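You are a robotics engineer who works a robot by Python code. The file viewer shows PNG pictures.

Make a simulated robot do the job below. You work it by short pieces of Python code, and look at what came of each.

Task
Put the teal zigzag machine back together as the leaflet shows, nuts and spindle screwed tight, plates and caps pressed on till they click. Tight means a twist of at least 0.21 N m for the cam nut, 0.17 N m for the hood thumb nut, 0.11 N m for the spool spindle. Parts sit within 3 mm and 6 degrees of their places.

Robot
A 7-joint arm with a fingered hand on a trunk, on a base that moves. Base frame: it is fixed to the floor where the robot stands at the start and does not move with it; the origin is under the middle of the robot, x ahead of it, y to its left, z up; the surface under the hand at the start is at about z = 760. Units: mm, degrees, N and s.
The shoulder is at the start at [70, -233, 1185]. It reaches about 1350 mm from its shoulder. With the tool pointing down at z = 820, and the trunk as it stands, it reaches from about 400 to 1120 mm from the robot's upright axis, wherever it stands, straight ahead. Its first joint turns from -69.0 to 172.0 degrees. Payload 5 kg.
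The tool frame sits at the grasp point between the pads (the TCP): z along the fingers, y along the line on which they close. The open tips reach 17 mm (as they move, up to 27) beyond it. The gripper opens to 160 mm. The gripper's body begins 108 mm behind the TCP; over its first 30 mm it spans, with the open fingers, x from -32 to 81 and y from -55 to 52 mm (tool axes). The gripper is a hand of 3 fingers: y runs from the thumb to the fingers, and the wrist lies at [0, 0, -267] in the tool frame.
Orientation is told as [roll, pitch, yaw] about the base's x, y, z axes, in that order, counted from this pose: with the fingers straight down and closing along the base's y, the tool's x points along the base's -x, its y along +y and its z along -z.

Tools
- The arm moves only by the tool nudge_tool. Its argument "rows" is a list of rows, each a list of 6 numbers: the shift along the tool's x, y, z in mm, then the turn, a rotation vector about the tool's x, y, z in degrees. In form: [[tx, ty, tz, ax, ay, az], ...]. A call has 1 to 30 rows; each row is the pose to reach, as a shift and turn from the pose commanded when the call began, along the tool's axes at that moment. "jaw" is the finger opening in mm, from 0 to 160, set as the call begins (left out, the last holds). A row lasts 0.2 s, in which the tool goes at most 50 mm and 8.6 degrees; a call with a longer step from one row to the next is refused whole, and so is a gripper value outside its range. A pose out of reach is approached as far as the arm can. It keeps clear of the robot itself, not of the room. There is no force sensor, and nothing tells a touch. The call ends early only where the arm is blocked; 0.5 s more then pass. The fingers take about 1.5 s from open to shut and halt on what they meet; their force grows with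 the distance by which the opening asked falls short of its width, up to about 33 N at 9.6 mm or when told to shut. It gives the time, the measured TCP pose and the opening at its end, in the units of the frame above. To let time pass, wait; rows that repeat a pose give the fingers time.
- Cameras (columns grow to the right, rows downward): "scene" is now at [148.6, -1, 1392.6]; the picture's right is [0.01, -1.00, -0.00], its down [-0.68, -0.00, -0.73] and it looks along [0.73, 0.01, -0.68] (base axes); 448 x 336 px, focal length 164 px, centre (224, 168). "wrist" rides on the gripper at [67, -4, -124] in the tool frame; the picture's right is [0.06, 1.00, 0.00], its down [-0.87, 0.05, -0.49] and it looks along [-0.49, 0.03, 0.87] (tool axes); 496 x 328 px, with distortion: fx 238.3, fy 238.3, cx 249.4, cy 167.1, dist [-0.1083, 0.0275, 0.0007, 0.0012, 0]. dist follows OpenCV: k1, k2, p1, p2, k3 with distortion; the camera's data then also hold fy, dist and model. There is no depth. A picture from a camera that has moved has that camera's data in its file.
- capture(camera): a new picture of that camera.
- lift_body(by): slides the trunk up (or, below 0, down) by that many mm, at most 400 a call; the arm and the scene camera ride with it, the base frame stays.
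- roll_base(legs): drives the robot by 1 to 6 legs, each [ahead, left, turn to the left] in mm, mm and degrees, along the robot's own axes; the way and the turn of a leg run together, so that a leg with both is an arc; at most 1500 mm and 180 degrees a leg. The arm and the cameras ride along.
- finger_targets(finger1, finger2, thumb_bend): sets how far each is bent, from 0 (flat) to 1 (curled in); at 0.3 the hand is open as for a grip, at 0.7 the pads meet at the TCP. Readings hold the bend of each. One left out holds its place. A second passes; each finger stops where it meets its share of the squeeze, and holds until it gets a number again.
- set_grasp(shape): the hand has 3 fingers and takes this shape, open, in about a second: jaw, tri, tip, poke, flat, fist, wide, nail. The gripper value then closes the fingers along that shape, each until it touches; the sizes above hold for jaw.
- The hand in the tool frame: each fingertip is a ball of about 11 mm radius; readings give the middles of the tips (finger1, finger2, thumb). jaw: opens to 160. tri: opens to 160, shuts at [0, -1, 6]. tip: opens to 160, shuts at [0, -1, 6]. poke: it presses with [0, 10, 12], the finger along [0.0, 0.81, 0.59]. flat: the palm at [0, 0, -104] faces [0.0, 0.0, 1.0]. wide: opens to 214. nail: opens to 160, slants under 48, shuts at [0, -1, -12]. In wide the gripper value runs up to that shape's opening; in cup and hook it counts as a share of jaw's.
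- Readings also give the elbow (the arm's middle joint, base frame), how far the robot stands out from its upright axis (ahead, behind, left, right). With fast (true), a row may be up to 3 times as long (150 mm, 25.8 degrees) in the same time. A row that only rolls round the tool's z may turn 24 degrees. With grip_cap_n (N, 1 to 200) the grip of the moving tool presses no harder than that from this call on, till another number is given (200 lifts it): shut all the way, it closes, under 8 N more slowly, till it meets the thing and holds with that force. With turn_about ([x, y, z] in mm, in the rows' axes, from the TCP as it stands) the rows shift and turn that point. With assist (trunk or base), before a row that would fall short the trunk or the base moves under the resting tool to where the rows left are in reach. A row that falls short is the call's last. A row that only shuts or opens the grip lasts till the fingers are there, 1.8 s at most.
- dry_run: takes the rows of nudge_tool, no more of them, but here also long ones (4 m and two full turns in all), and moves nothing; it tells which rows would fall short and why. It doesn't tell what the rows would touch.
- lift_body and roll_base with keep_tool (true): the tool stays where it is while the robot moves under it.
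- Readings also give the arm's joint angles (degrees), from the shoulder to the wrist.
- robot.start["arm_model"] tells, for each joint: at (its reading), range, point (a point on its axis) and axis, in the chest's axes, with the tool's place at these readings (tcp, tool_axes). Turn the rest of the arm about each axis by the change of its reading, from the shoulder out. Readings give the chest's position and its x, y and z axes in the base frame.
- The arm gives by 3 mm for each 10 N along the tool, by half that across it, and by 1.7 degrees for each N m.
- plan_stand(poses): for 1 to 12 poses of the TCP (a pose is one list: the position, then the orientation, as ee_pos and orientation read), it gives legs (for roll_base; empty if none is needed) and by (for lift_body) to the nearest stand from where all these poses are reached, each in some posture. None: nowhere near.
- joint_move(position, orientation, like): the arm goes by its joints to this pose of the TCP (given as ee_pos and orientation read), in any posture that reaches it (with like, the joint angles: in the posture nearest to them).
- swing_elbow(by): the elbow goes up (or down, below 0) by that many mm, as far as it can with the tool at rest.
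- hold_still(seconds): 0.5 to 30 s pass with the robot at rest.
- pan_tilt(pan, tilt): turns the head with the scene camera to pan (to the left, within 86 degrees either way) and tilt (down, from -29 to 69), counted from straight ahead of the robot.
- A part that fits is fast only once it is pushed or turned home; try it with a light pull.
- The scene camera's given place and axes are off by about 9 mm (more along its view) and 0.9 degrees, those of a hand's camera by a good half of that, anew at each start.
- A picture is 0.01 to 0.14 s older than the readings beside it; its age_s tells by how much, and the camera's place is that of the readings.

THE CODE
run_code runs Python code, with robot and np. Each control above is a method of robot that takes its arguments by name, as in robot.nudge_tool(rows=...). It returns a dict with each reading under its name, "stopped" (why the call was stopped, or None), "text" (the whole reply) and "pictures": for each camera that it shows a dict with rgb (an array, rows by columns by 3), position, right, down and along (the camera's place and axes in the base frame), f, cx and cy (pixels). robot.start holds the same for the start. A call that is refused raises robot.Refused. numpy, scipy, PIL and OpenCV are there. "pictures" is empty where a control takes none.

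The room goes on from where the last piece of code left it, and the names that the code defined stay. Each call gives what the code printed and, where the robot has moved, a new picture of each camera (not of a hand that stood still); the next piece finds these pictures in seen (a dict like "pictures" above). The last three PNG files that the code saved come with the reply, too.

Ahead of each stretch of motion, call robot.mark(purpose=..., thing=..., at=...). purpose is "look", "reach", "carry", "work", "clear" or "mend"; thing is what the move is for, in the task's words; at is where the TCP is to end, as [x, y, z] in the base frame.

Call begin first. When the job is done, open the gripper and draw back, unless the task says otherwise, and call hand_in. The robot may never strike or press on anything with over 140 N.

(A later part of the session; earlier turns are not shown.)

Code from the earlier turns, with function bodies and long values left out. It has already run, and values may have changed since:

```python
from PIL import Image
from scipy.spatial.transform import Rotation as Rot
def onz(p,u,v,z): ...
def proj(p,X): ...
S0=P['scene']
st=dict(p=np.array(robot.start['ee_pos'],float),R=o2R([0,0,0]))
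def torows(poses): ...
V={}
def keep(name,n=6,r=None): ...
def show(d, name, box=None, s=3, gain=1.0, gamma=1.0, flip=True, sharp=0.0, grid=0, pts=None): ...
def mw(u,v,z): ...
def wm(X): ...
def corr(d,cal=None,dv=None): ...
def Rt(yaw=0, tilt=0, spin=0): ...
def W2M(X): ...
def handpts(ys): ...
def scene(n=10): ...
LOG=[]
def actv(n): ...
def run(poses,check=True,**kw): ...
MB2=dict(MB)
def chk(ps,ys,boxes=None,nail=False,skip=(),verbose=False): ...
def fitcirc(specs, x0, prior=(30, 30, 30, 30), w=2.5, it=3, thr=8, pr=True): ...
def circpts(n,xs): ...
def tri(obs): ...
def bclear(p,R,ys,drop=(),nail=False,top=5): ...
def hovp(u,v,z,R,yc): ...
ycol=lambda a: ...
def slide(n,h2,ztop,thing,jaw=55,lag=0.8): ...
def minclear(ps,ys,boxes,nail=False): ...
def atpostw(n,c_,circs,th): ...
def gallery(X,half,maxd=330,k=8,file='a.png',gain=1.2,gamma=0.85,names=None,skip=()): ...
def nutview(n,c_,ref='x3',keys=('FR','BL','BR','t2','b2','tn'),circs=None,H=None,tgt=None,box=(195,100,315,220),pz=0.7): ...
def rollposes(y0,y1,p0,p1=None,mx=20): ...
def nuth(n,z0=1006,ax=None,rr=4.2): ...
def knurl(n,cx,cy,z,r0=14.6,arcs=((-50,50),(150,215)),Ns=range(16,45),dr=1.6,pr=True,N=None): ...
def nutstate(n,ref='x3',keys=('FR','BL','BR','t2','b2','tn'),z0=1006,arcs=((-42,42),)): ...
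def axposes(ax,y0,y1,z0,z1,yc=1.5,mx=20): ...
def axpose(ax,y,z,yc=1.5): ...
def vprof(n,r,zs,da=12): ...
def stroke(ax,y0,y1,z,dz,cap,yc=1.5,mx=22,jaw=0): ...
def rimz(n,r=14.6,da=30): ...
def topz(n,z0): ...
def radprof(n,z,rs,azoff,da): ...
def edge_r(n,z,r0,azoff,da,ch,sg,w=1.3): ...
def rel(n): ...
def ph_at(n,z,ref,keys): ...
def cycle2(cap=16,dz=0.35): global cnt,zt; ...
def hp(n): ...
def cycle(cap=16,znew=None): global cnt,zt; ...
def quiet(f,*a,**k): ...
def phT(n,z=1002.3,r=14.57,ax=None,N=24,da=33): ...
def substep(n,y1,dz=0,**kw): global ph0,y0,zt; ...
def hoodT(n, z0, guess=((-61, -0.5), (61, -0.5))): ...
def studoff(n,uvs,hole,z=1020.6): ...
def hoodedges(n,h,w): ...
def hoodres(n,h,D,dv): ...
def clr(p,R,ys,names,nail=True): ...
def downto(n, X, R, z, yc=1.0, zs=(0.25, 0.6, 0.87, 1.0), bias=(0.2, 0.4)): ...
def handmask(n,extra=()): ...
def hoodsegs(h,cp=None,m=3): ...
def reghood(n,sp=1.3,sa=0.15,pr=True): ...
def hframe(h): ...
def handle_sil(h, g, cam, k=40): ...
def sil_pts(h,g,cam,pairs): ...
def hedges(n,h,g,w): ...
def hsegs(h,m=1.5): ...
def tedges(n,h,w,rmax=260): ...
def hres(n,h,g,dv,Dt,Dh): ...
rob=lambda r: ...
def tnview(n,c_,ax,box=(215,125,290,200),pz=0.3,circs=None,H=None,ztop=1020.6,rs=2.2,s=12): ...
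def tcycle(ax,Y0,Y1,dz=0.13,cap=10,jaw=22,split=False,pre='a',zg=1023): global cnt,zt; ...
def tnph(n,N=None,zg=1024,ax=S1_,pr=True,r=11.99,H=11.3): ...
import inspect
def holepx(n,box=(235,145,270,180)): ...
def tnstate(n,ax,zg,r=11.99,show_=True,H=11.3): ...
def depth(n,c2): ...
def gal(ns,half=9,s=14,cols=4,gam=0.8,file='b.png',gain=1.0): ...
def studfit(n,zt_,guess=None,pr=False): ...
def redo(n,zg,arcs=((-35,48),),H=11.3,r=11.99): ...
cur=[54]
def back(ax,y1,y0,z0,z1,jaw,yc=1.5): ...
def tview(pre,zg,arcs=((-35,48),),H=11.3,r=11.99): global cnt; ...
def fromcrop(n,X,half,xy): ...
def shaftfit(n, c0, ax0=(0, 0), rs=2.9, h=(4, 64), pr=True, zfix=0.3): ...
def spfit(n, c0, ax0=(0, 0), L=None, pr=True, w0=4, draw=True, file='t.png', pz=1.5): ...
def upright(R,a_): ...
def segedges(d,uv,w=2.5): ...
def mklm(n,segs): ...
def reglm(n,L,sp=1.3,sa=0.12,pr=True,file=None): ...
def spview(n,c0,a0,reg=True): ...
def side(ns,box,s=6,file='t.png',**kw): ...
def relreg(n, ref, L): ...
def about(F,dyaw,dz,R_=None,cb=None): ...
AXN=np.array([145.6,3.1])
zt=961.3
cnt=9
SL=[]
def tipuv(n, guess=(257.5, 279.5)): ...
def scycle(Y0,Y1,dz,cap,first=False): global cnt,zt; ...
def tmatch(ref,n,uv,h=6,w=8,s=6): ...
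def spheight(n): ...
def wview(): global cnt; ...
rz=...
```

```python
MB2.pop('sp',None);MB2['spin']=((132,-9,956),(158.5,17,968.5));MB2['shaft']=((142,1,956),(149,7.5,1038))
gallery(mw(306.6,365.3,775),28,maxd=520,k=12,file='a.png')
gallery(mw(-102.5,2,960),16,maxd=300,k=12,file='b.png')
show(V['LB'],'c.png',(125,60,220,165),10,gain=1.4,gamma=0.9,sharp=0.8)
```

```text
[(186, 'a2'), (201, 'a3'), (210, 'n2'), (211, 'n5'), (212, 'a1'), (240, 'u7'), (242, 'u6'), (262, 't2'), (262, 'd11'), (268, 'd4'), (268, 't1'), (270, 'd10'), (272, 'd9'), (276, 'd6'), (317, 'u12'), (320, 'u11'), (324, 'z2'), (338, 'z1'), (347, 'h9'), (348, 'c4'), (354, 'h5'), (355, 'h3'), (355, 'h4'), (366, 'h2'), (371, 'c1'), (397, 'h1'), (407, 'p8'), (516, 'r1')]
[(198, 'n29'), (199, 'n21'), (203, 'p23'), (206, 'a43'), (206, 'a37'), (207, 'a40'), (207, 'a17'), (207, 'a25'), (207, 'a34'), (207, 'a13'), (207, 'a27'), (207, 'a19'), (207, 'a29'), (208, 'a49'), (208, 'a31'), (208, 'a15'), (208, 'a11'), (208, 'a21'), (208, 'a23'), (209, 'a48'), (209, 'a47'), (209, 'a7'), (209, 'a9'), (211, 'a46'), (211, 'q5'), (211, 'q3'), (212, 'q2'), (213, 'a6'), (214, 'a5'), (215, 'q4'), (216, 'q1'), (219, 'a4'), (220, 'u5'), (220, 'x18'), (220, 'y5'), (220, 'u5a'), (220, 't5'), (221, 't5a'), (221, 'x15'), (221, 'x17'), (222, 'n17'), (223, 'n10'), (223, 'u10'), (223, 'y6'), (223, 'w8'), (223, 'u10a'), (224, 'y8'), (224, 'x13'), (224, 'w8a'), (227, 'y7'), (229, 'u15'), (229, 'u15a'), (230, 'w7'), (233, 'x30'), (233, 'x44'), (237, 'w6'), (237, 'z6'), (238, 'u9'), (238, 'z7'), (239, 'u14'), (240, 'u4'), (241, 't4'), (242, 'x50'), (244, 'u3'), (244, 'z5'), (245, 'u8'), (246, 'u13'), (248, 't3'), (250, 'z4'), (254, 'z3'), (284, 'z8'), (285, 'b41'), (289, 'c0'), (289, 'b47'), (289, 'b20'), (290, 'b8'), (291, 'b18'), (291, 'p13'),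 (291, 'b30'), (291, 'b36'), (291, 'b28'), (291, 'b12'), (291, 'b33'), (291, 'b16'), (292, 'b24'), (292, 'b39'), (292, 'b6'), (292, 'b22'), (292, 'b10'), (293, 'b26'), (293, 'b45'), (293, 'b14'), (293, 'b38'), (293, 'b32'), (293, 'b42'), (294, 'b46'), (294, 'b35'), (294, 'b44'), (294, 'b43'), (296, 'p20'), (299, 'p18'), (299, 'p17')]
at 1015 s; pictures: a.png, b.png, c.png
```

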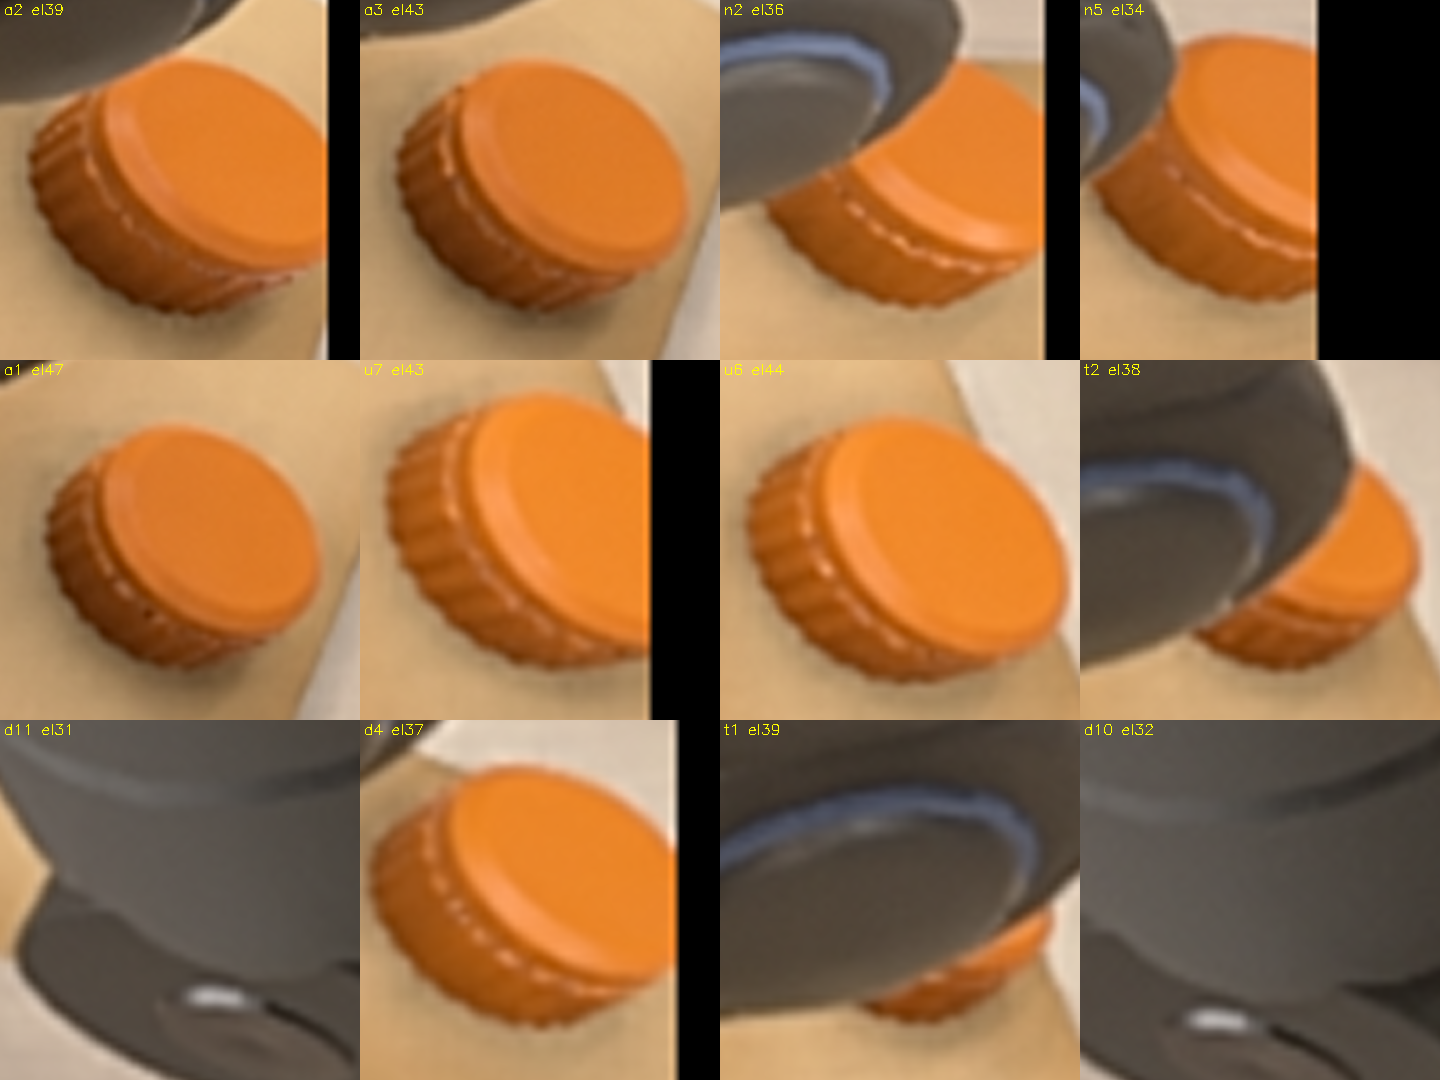

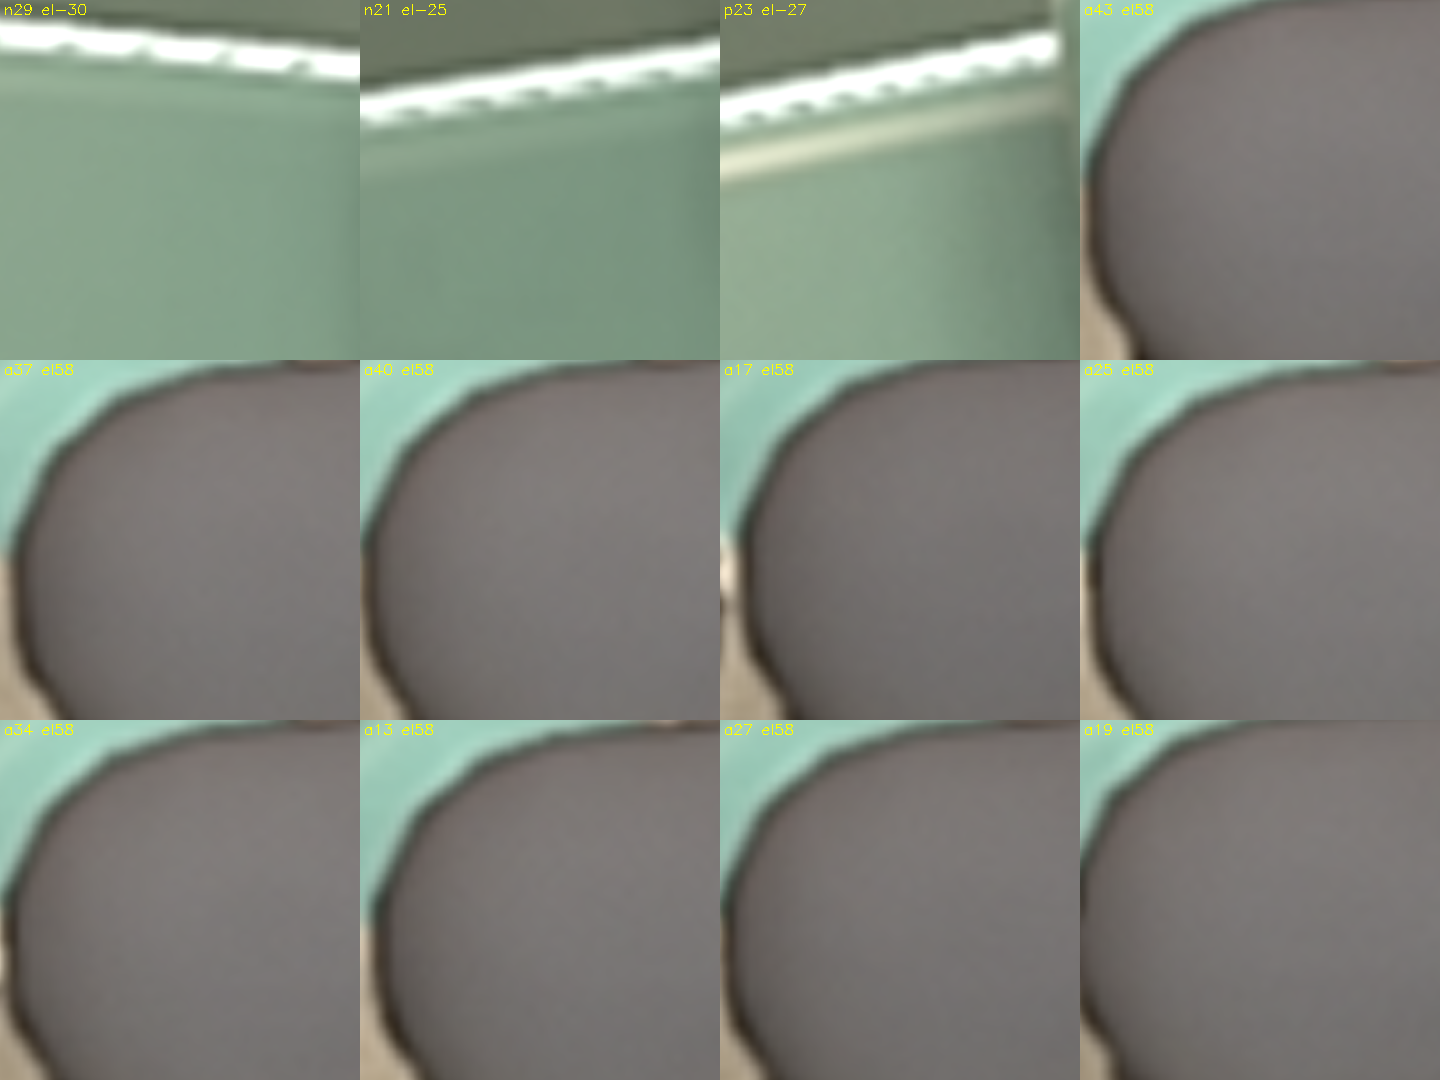

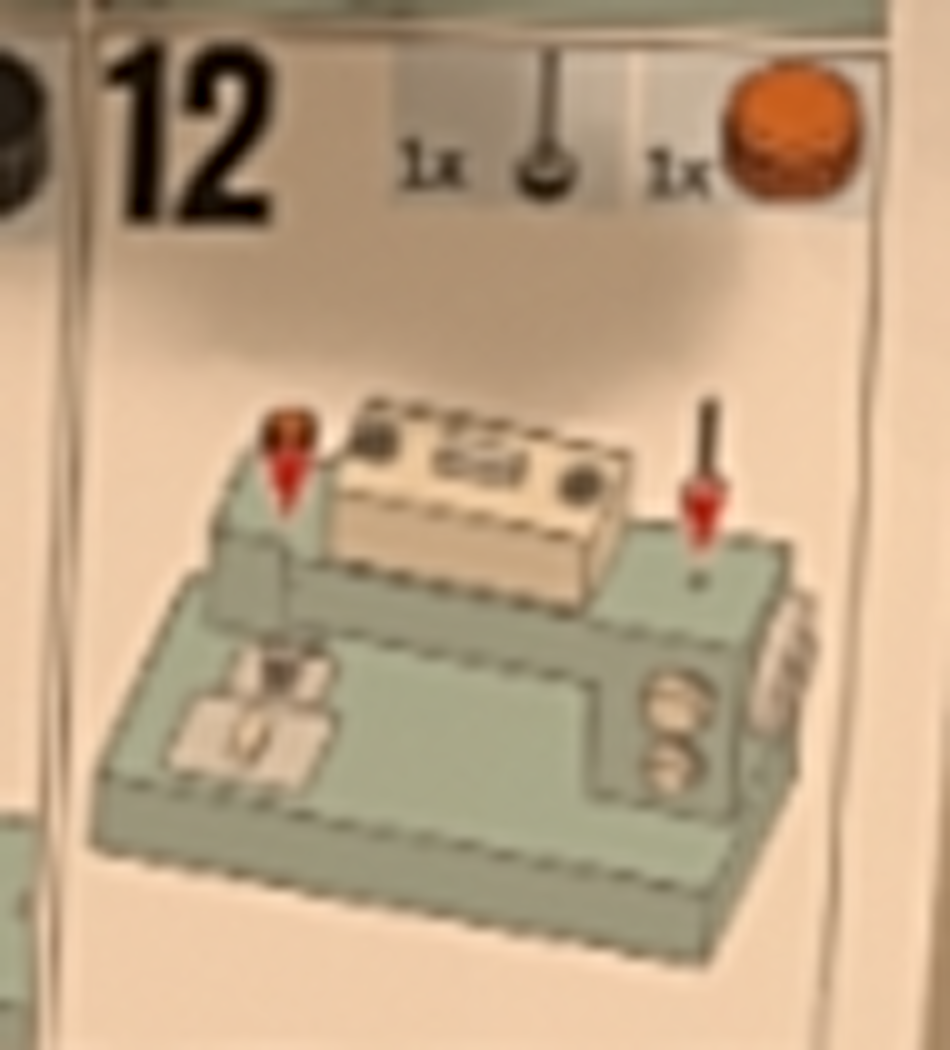

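```python
gallery(mw(-102.5,2,960),16,names=['y5','y6','y7','y8','x18','x13','x30','a46','a47','a48','a49','a50','a51','a42','a39','a30'],k=16,file='b.png')
xo=fitcirc({'a3':(20,160,0),'a1':(20,160,0),'u6':(20,160,0),'a2':(20,160,0)},[306.6,365.3,781,14],prior=(3,3,4,2),w=3.0,thr=5)
ims=[]
for n in ('a3','a1','u6','u11'):
    uv_=proj(corr(V[n]),mw(306.6,365.3,775))[0];h=27*238/np.linalg.norm(V[n]['position']-mw(306.6,365.3,775))
    show(V[n],'t.png',(uv_[0]-h,uv_[1]-h,uv_[0]+h,uv_[1]+h),9,gain=1.2,gamma=0.8,sharp=0.5,pts=circpts(n,[tuple(xo),(xo[0],xo[1],767.5,xo[3])])[::2]);ims.append(np.array(Image.open('t.png').resize((480,480),Image.LANCZOS)))
Image.fromarray(np.vstack([np.hstack(ims[:2]),np.hstack(ims[2:])])).save('t.png')
```

```text
[(204, 'a42'), (204, 'a39'), (204, 'a30'), (205, 'a51'), (206, 'a50'), (208, 'a49'), (209, 'a48'), (209, 'a47'), (211, 'a46'), (220, 'x18'), (220, 'y5'), (223, 'y6'), (224, 'y8'), (224, 'x13'), (227, 'y7'), (233, 'x30')]
circle [307.28 365.26 781.38  14.13] D=28.3 n [27, 28, 27, 15] rms px 0.46
at 1015 s; pictures: b.png, t.png
```

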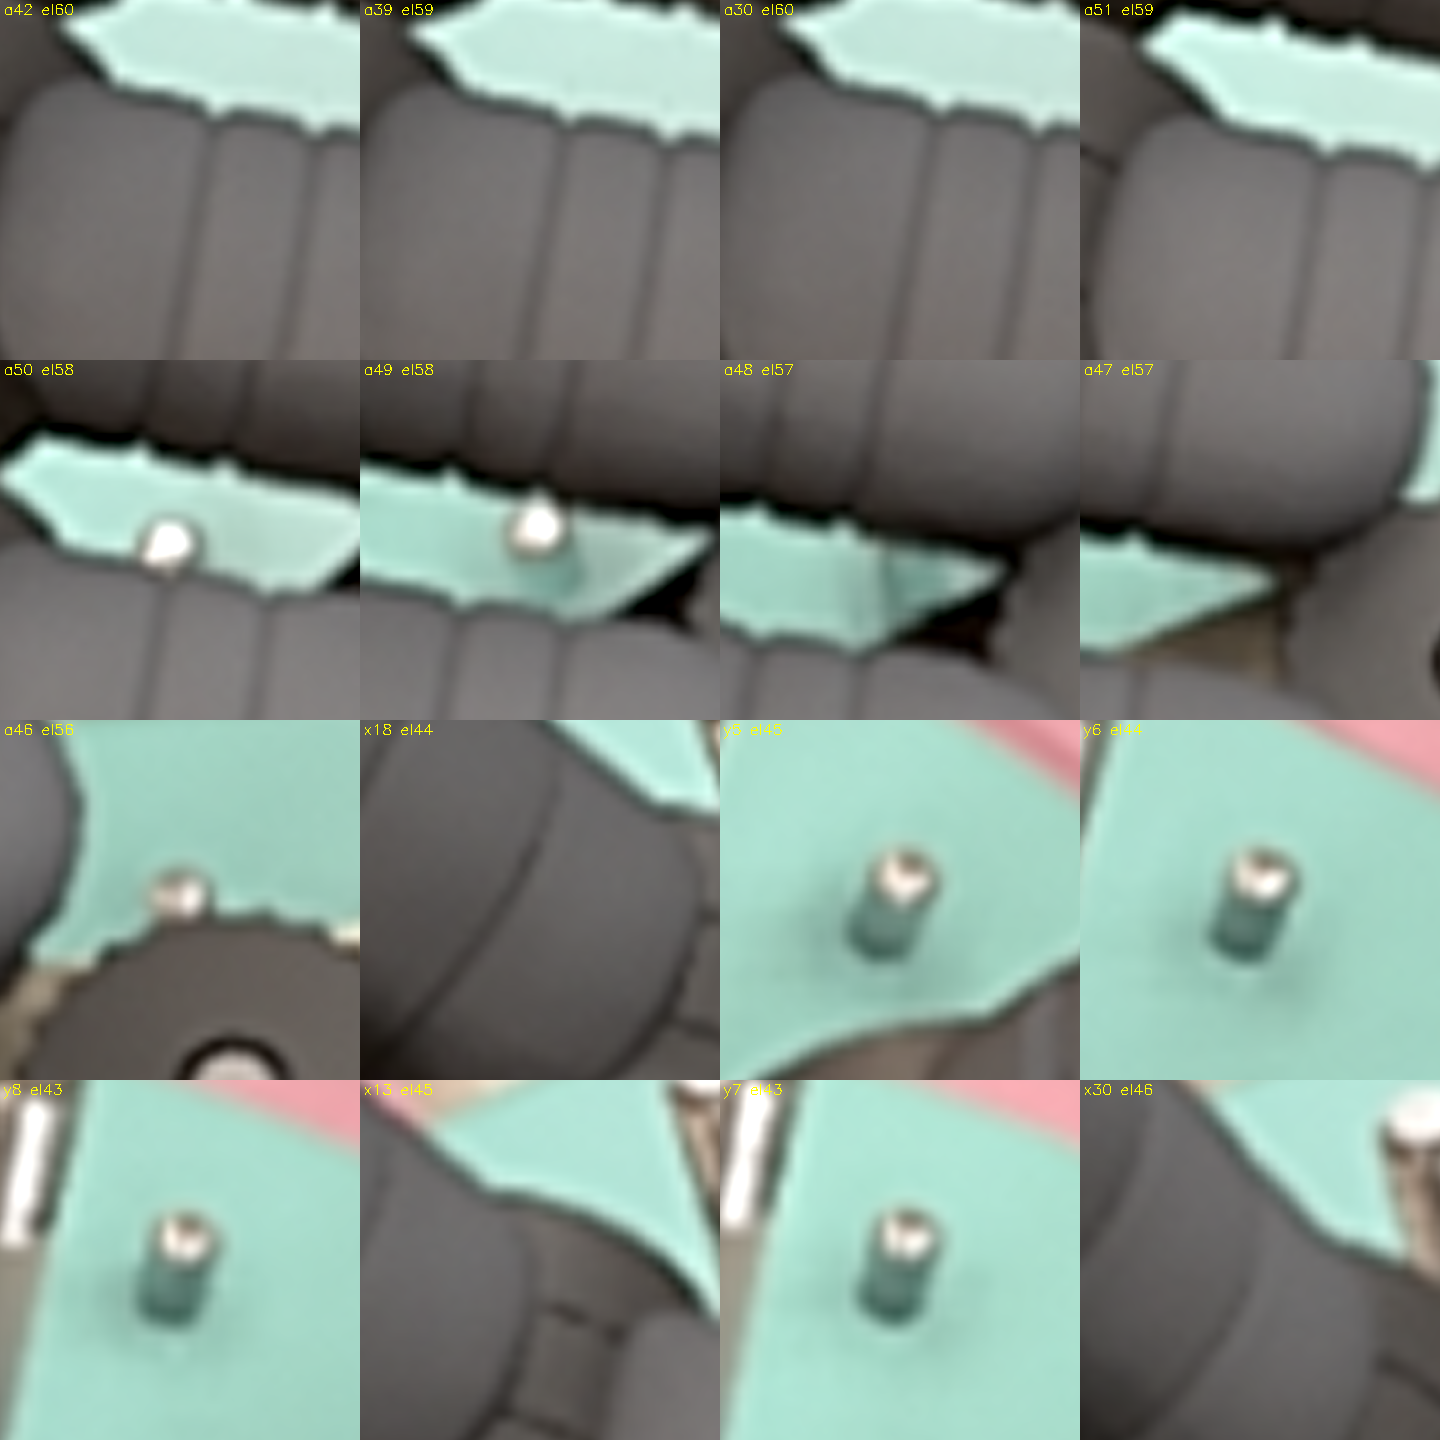

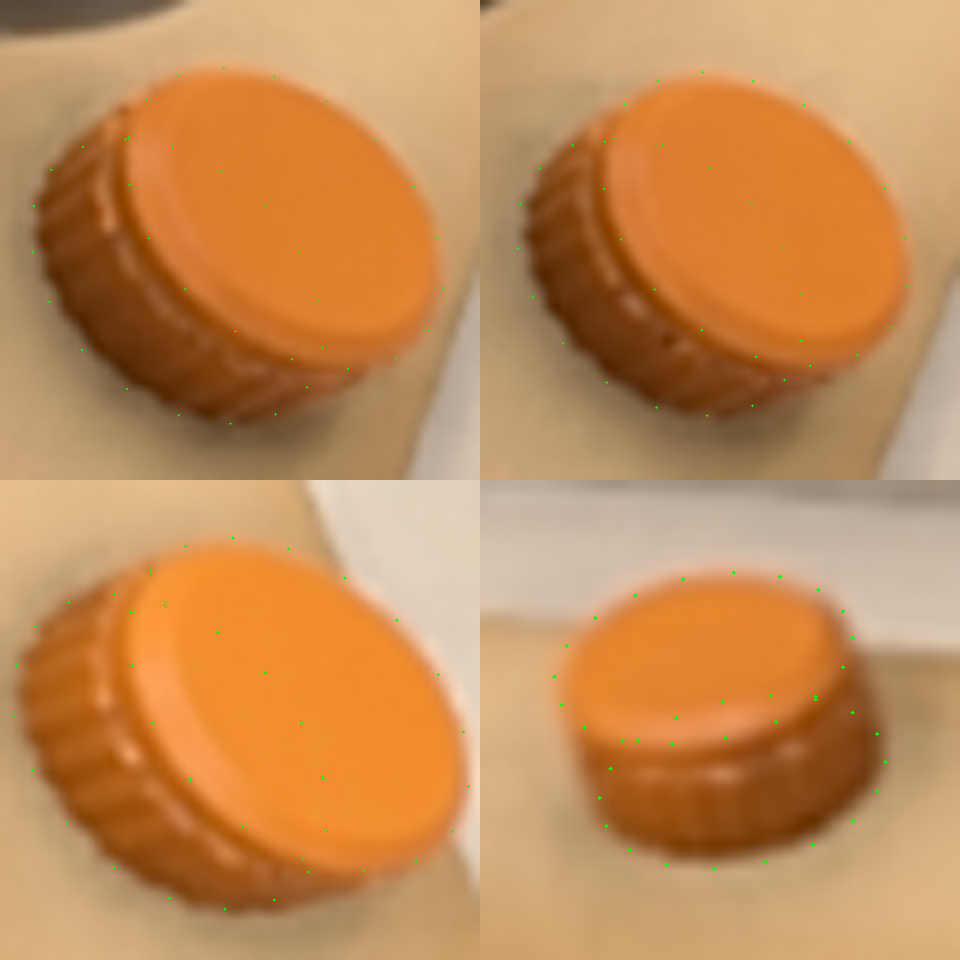

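```python
X0=mw(-102.5,2,960)
ob={n:fromcrop(n,X0,16,xy) for n,xy in dict(a49=(178,166),a50=(168,184),a46=(178,175),y5=(184,163),y6=(182,160),y8=(184,158),y7=(185,157)).items()}
X=tri(ob)
for n,uv_ in ob.items(): print(n,wm(onz(corr(V[n]),*uv_,963.5)).round(1),end=' ')
print()
for n,xy in dict(y5=(160,212),y6=(163,214),y8=(170,220),y7=(172,218)).items(): print(n,wm(onz(corr(V[n]),*fromcrop(n,X0,16,xy),956)).round(1),end=' ')
print()
CS=(-101.5,2.3)
bx={k:MB2[k] for k in ('hood','nutL','handle','shelf')}
for y in list(range(-80,-55,5))+list(range(70,116,5))+list(range(250,286,5)):
    print(y,end=' ');chk([axpose(CS,y,961,1.0)],(24,24,-25),nail=True,boxes=bx)
for y in range(-30,76,15):
    R_=Rt(y,0);p_=hovp(307.3,365.3,771,R_,1.0);print(y,end=' ');chk([(p_,R_),(p_+[0,0,60],R_)],(31,31,-31),nail=True,boxes={k:MB2[k] for k in ('frame','wall')})
    print('    ',bclear(p_,R_,(31,31,-31),drop=('orange',),nail=True,top=2),robot.dry_run(rows=torows([(p_,R_)]))['text'].split('\n')[0][:100])
```

```text
[-102.3    1.7  962.1] [[0.4, -0.5], [-0.7, 1.3], [0.3, 0.7], [0.1, 0.1], [0.0, -0.1], [0.3, -0.3], [0.4, -0.4]]
a49 [-101.6    1.9  963.5] a50 [-100.9    0.1  963.5] a46 [-100.6    1.8  963.5] y5 [-100.9    2.3  963.5] y6 [-101.     2.   963.5] y8 [-101.4    2.1  963.5] y7 [-101.5    2.1  963.5] 
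y5 [-102.1    1.7  956. ] y6 [-102.1    1.8  956. ] y8 [-101.7    2.3  956. ] y7 [-102.1    2.4  956. ] 
-80 1 rows [(13.0, 'hood', 'f20', 0), (37.6, 'nutL', 'f20', 0), (73.0, 'handle', 'palm', 0), (133.7, 'shelf', 'f22', 0), (348.7, 'leaflet', 'palm', 0)]
-75 1 rows [(10.6, 'hood', 'th1', 0), (37.0, 'nutL', 'th2', 0), (71.0, 'handle', 'palm', 0), (133.7, 'shelf', 'f22', 0), (345.1, 'leaflet', 'palm', 0)]
-70 1 rows [(6.2, 'hood', 'th1', 0), (33.8, 'nutL', 'th2', 0), (69.2, 'handle', 'palm', 0), (134.2, 'shelf', 'f22', 0), (341.8, 'leaflet', 'palm', 0)]
-65 1 rows [(1.8, 'hood', 'th1', 0), (30.7, 'nutL', 'th2', 0), (65.6, 'handle', 'th2', 0), (135.1, 'shelf', 'f22', 0), (338.7, 'leaflet', 'palm', 0)]
-60 1 rows [(-2.6, 'hood', 'th1', 0), (27.6, 'nutL', 'th2', 0), (60.5, 'handle', 'th2', 0), (136.5, 'shelf', 'f22', 0), (333.7, 'leaflet', 'th2', 0)]
70 1 rows [(6.3, 'hood', 'th1', 0), (34.3, 'nutL', 'th2', 0), (46.7, 'handle', 'cam', 0), (133.9, 'shelf', 'palm', 0), (304.5, 'leaflet', 'cam', 0)]
75 1 rows [(10.7, 'hood', 'th1', 0), (37.4, 'nutL', 'th2', 0), (46.7, 'handle', 'cam', 0), (132.8, 'shelf', 'th2', 0), (304.8, 'leaflet', 'cam', 0)]
80 1 rows [(13.0, 'hood', 'f10', 0), (37.4, 'nutL', 'f10', 0), (46.9, 'handle', 'cam', 0), (131.6, 'shelf', 'th2', 0), (306.0, 'leaflet', 'cam', 0)]
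85 1 rows [(10.9, 'hood', 'f10', 0), (35.9, 'nutL', 'f10', 0), (47.5, 'handle', 'cam', 0), (130.9, 'shelf', 'th2', 0), (307.8, 'leaflet', 'cam', 0)]
90 1 rows [(8.8, 'hood', 'f10', 0), (34.4, 'nutL', 'f10', 0), (47.4, 'handle', 'cam', 0), (130.7, 'shelf', 'th2', 0), (307.3, 'leaflet', 'cam', 0)]
95 1 rows [(5.4, 'hood', 'f10', 0), (32.9, 'nutL', 'f10', 0), (47.2, 'handle', 'cam', 0), (130.9, 'shelf', 'th2', 0), (306.5, 'leaflet', 'cam', 0)]
100 1 rows [(1.3, 'hood', 'f11', 0), (31.4, 'nutL', 'f10', 0), (47.1, 'handle', 'cam', 0), (131.6, 'shelf', 'th2', 0), (306.4, 'leaflet', 'cam', 0)]
105 1 rows [(-3.1, 'hood', 'f11', 0), (28.7, 'nutL', 'f12', 0), (47.1, 'handle', 'cam', 0), (132.8, 'shelf', 'th2', 0), (307.1, 'leaflet', 'cam', 0)]
110 1 rows [(-7.6, 'hood', 'f11', 0), (25.6, 'nutL', 'f12', 0), (47.6, 'handle', 'cam', 0), (132.9, 'shelf', 'palm', 0), (308.4, 'leaflet', 'cam', 0)]
115 1 rows [(-11.5, 'hood', 'f11', 0), (22.7, 'nutL', 'f12', 0), (49.0, 'handle', 'cam', 0), (132.4, 'shelf', 'palm', 0), (310.5, 'leaflet', 'cam', 0)]
250 1 rows [(-7.5, 'hood', 'f21', 0), (26.1, 'nutL', 'f22', 0), (57.6, 'handle', 'f22', 0), (134.2, 'shelf', 'f12', 0), (341.0, 'leaflet', 'f22', 0)]
255 1 rows [(-3.1, 'hood', 'f21', 0), (29.1, 'nutL', 'f22', 0), (62.5, 'handle', 'f22', 0), (133.7, 'shelf', 'f12', 0), (346.9, 'leaflet', 'f22', 0)]
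260 1 rows [(1.4, 'hood', 'f21', 0), (31.5, 'nutL', 'f20', 0), (67.0, 'handle', 'f22', 0), (133.7, 'shelf', 'f12', 0), (352.8, 'leaflet', 'f22', 0)]
265 1 rows [(5.4, 'hood', 'f20', 0), (33.1, 'nutL', 'f20', 0), (71.5, 'handle', 'f22', 0), (134.1, 'shelf', 'f12', 0), (356.1, 'leaflet', 'palm', 0)]
270 1 rows [(8.8, 'hood', 'f20', 0), (34.5, 'nutL', 'f20', 0), (73.6, 'handle', 'f20', 0), (135.0, 'shelf', 'f22', 0), (355.8, 'leaflet', 'palm', 0)]
275 1 rows [(10.9, 'hood', 'f20', 0), (36.0, 'nutL', 'f20', 0), (74.0, 'handle', 'palm', 0), (134.1, 'shelf', 'f22', 0), (352.5, 'leaflet', 'palm', 0)]
280 1 rows [(13.0, 'hood', 'f20', 0), (37.6, 'nutL', 'f20', 0), (73.0, 'handle', 'palm', 0), (133.7, 'shelf', 'f22', 0), (348.7, 'leaflet', 'palm', 0)]
285 1 rows [(10.6, 'hood', 'th1', 0), (37.0, 'nutL', 'th2', 0), (71.0, 'handle', 'palm', 0), (133.7, 'shelf', 'f22', 0), (345.1, 'leaflet', 'palm', 0)]
-30 2 rows [(-8.5, 'frame', 'f22', 1), (8.5, 'wall', 'f22', 1), (301.7, 'leaflet', 'cam', 1)]
     [(113.9, 'ped5', 'th2'), (128.2, 'ped6', 'th1')] every row is in reach
-15 2 rows [(7.9, 'frame', 'f22', 0), (24.9, 'wall', 'f22', 0), (299.9, 'leaflet', 'cam', 1)]
     [(129.4, 'ped6', 'cam'), (129.7, 'ped5', 'th1')] every row is in reach
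0 2 rows [(12.7, 'frame', 'wrist', 0), (29.7, 'wall', 'wrist', 0), (303.0, 'leaflet', 'cam', 1)]
     [(131.2, 'ped6', 'cam'), (135.4, 'ped5', 'cam')] every row is in reach
15 2 rows [(11.5, 'frame', 'palm', 0), (28.5, 'wall', 'palm', 0), (302.0, 'leaflet', 'cam', 1)]
     [(124.2, 'ped6', 'f11'), (137.0, 'ped5', 'cam')] every row is in reach
30 2 rows [(1.5, 'frame', 'th2', 1), (18.5, 'wall', 'th2', 1), (306.1, 'leaflet', 'cam', 1)]
     [(110.4, 'ped6', 'f11'), (136.5, 'ped5', 'cam')] every row is in reach
45 2 rows [(-14.4, 'frame', 'th2', 0), (2.6, 'wall', 'th2', 0), (315.2, 'leaflet', 'cam', 1)]
     [(98.0, 'ped6', 'f11'), (127.0, 'ped5', 'f11')] every row is in reach
60 2 rows [(-15.0, 'frame', 'th2', 0), (-9.6, 'wall', 'th2', 0), (321.2, 'leaflet', 'f12', 1)]
     [(87.7, 'ped6', 'f12'), (113.7, 'ped5', 'f11')] every row is in reach
75 2 rows [(-15.0, 'frame', 'th2', 0), (-15.0, 'wall', 'th2', 0), (317.8, 'leaflet', 'f12', 1)]
     [(83.4, 'ped6', 'f12'), (101.4, 'ped5', 'f12')] every row is in reach
at 1015 s; pictures: scene, wrist
```

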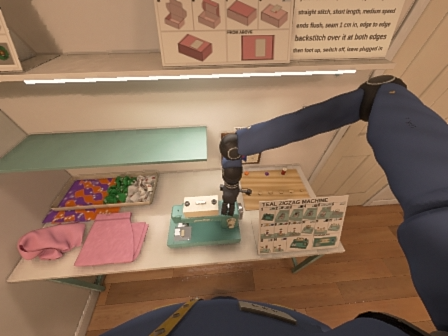

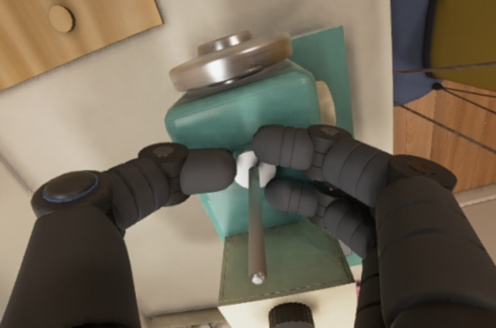

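```python
ps_=[robot.capture(camera='scene')['pictures']['scene'] for i in range(8)]
sc=dict(ps_[-1]);sc['f32']=np.mean([p['rgb'].astype(np.float32) for p in ps_],0)
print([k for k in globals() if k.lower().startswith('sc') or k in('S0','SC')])
show(sc,'a.png',(205,105,325,215),8,flip=False,sharp=0.6,gain=1.2,grid=10)
gallery(mw(290,425,1000),170,maxd=900,k=8,file='b.png')
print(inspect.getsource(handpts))
```

```text
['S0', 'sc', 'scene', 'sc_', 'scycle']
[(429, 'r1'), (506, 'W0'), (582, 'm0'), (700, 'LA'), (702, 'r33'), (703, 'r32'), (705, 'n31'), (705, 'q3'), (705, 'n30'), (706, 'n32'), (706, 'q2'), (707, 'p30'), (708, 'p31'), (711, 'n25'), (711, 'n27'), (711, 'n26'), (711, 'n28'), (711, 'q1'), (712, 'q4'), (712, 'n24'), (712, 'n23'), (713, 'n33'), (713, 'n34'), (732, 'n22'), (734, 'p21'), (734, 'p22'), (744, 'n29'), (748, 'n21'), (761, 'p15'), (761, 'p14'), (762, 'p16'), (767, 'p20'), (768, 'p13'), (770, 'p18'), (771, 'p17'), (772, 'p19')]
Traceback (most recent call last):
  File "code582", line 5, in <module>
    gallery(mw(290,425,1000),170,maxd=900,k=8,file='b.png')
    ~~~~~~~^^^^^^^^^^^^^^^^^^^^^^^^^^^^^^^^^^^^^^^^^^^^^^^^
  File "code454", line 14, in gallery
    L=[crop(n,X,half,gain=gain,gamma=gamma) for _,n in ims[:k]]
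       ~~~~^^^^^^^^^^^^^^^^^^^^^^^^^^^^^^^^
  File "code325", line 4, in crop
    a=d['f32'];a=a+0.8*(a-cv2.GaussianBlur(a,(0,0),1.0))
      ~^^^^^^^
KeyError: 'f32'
at 1015 s; pictures: a.png
```

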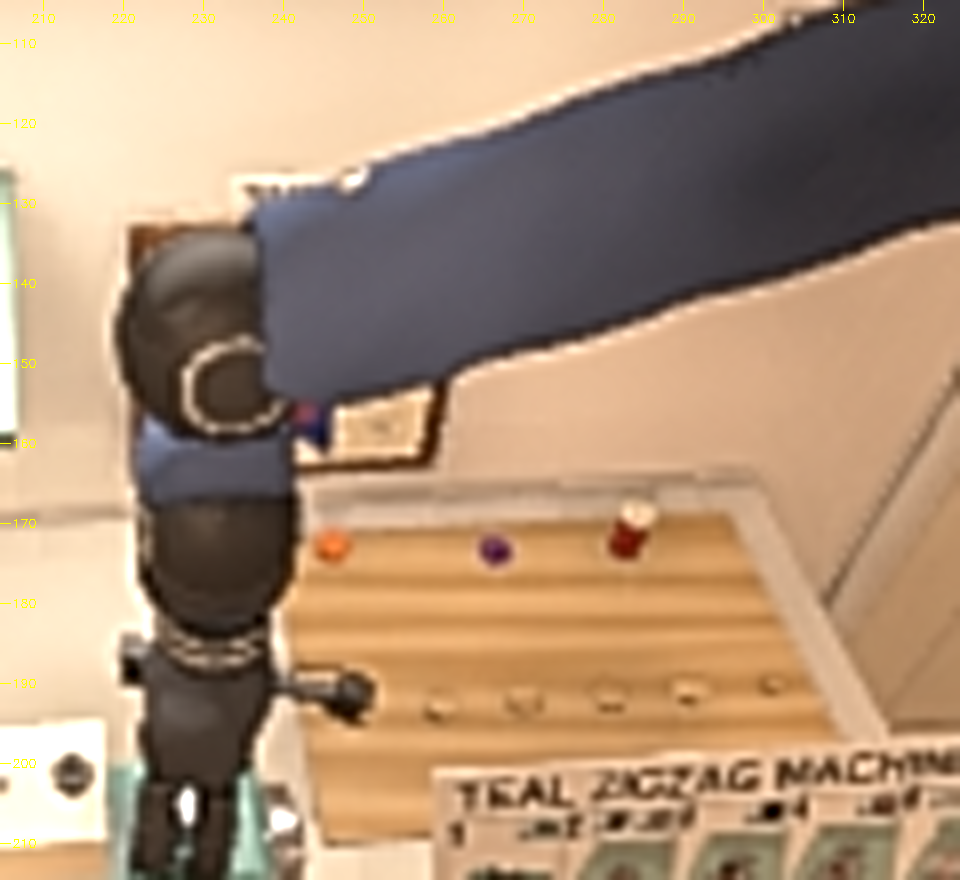

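```python
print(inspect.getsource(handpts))
ims=[]
for n in ('r1','W0','m0'):
    show(V[n],'t.png',None,2,gain=1.2,gamma=0.85,sharp=0.4,pts=proj(corr(V[n]),np.array([mw(u,v,z) for u in (131,406) for v in (420,437) for z in np.arange(810,1091,20)])));ims.append(np.array(Image.open('t.png')))
Image.fromarray(np.vstack(ims)).save('t.png')
print(type(S0),type(scene), robot.start['arm_model'])
```

```text
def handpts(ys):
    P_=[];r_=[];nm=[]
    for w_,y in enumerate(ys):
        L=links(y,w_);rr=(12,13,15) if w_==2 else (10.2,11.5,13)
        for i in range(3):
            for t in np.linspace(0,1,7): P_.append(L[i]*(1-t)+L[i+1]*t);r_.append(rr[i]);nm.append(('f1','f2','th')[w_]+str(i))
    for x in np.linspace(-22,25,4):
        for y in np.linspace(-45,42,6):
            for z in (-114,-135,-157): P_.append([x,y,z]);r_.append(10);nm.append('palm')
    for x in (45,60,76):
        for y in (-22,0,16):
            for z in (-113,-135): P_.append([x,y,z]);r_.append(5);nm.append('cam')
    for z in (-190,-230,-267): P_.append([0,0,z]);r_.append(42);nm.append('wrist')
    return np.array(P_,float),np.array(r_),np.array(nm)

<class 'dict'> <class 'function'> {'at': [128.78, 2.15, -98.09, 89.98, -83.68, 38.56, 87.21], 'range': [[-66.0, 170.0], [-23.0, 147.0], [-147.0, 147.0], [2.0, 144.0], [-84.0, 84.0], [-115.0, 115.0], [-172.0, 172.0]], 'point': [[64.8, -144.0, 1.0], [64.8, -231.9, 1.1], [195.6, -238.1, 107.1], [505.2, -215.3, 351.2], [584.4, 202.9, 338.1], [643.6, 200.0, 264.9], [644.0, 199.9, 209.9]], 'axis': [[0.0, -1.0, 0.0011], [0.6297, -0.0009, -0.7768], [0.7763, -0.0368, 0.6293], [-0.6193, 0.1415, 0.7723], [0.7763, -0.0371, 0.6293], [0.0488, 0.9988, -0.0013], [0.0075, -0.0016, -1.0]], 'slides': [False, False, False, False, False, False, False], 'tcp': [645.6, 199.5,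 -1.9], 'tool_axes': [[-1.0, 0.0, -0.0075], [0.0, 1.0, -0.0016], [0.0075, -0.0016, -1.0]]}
at 1015 s; pictures: t.png
```

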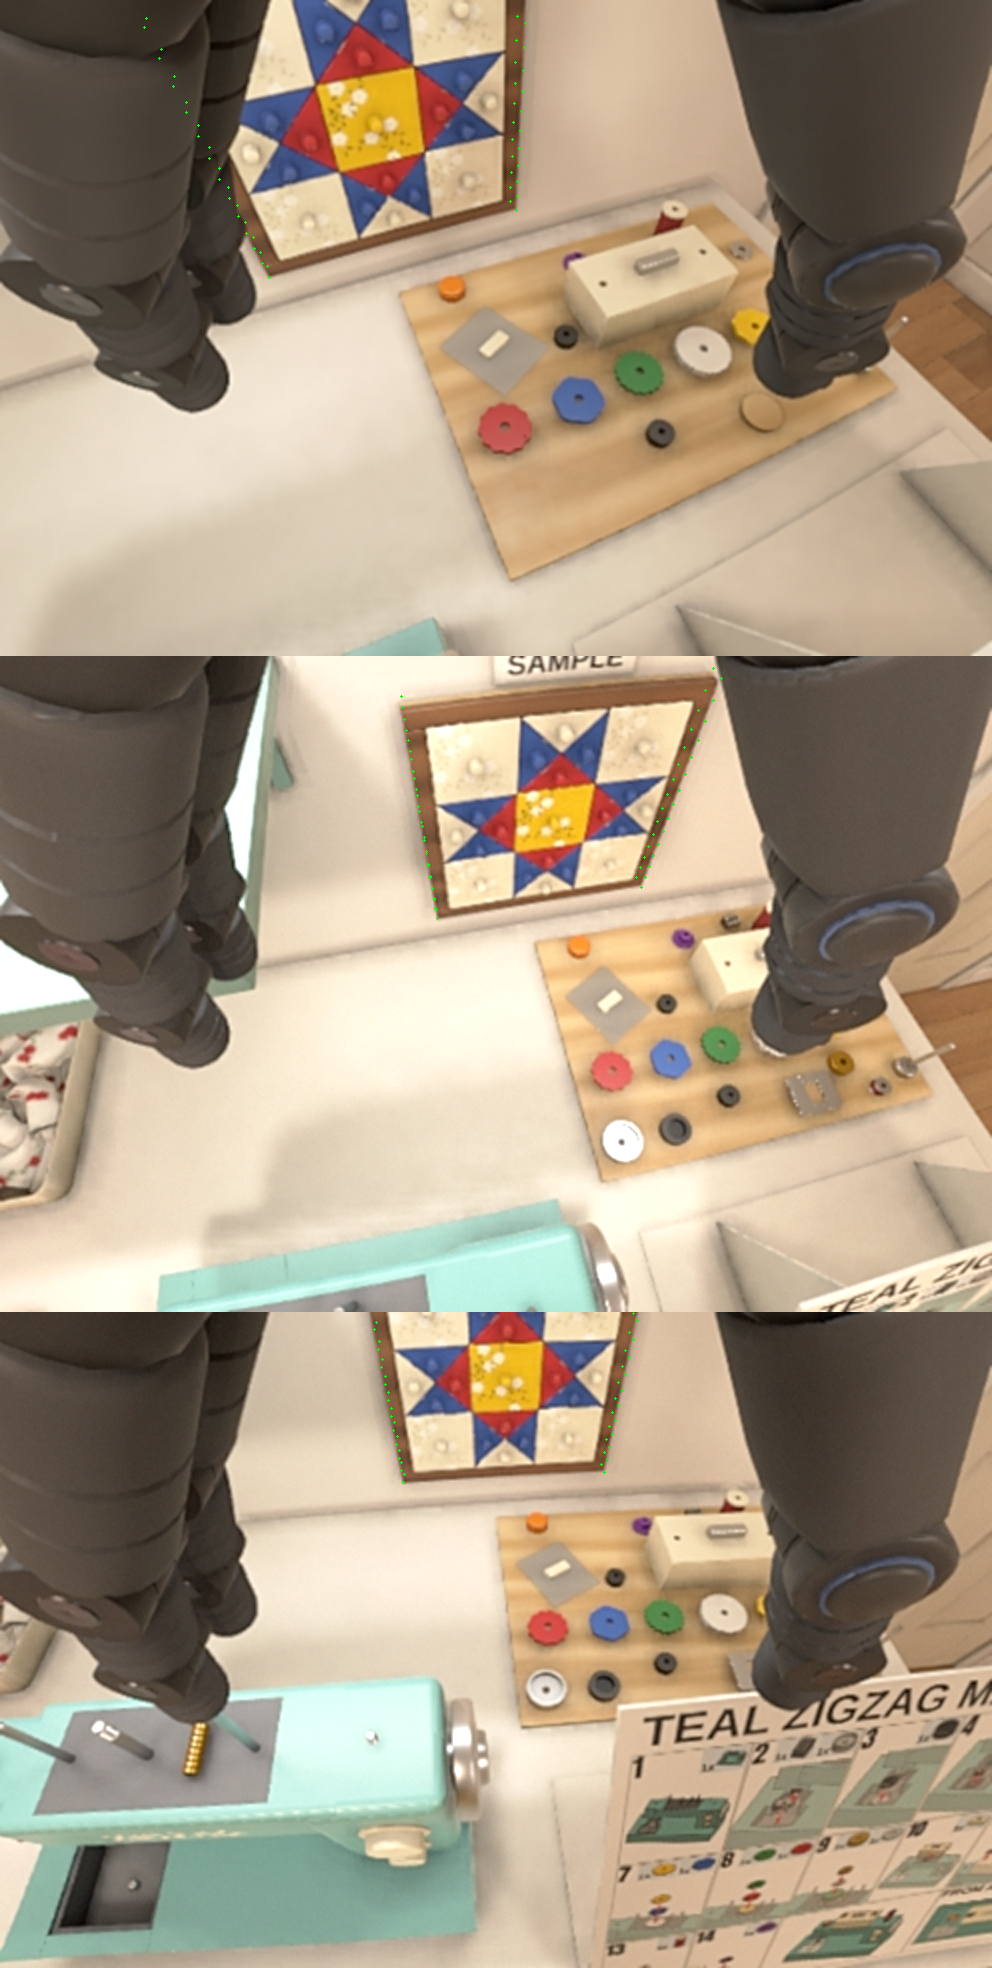

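```python
am=robot.start['arm_model']
def armpts(r):
    q=np.array(r['joint angles'])-np.array(am['at']);P_=np.array(am['point']+[am['tcp']],float);A_=np.array(am['axis'],float)
    for i in range(7):
        Q=Rot.from_rotvec(A_[i]*q[i],degrees=True).as_matrix();P_[i+1:]=(P_[i+1:]-P_[i])@Q.T+P_[i];A_[i+1:]=A_[i+1:]@Q.T
    C=np.array(r['chest axes']);return np.array(r['chest position'])+P_@C,A_@C
seen_=set()
for p,R_,r in LOG:
    m=wm(p)
    if m[0]>250 and m[1]>230 and m[2]<830 and 'joint angles' in r:
        key=(round(m[0]/30),round(m[1]/30))
        if key in seen_: continue
        seen_.add(key);P_,A_=armpts(r);print(m.round(0),'yaw',round(r['orientation'][2]-14.3),'q',r['joint angles'],'\n   elbow',wm(P_[3]).round(0),'j5',wm(P_[4]).round(0),'j6',wm(P_[5]).round(0),'tcp',wm(P_[7]).round(0))
P_,A_=armpts(st['r']);print(W2M(P_).round(0))
# pin length from two views
show(V['r1'],'a.png',(230,190,400,328),6,gain=1.2,gamma=0.85,sharp=0.5,grid=10)
show(V['W0'],'b.png',(120,190,300,328),6,gain=1.1,gamma=0.9,sharp=0.5,grid=10)
```

```text
[480. 358. 808.] yaw -24 q [88.6, 25.3, -124.3, 50.4, -60.7, 20.0, 50.7] 
   elbow [ 524.  -40. 1348.] j5 [ 453.  340. 1168.] j6 [ 482.  355. 1080.] tcp [482. 356. 813.]
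[321. 281. 805.] yaw -62 q [82.0, 23.7, -117.0, 77.8, -61.9, -7.8, 113.7] 
   elbow [ 553.   14. 1389.] j5 [ 290.  268. 1170.] j6 [ 293.  264. 1076.] tcp [322. 279. 811.]
[653. 303. 800.] yaw 90 q [83.6, 38.0, -125.3, 59.6, -52.5, 13.7, -66.1] 
   elbow [ 676.  -60. 1404.] j5 [ 631.  289. 1164.] j6 [ 651.  298. 1072.] tcp [652. 300. 806.]
[492. 280. 810.] yaw 91 q [84.7, 33.9, -124.7, 73.2, -52.5, 5.4, -52.7] 
   elbow [ 642.  -34. 1429.] j5 [ 484.  270. 1177.] j6 [ 491.  276. 1083.] tcp [492. 278. 816.]
[391. 264. 806.] yaw 128 q [85.3, 28.5, -126.0, 78.2, -51.7, 2.9, -80.1] 
   elbow [ 598.   -4. 1431.] j5 [ 386.  258. 1171.] j6 [ 390.  262. 1077.] tcp [390. 263. 810.]
[[ 232. -483. 1478.]
 [ 319. -490. 1477.]
 [ 397. -341. 1478.]
 [ 549.   24. 1465.]
 [ 148.   20. 1322.]
 [ 149.    1. 1229.]
 [ 148.    2. 1174.]
 [ 148.    2.  962.]]
at 1015 s; pictures: a.png, b.png
```

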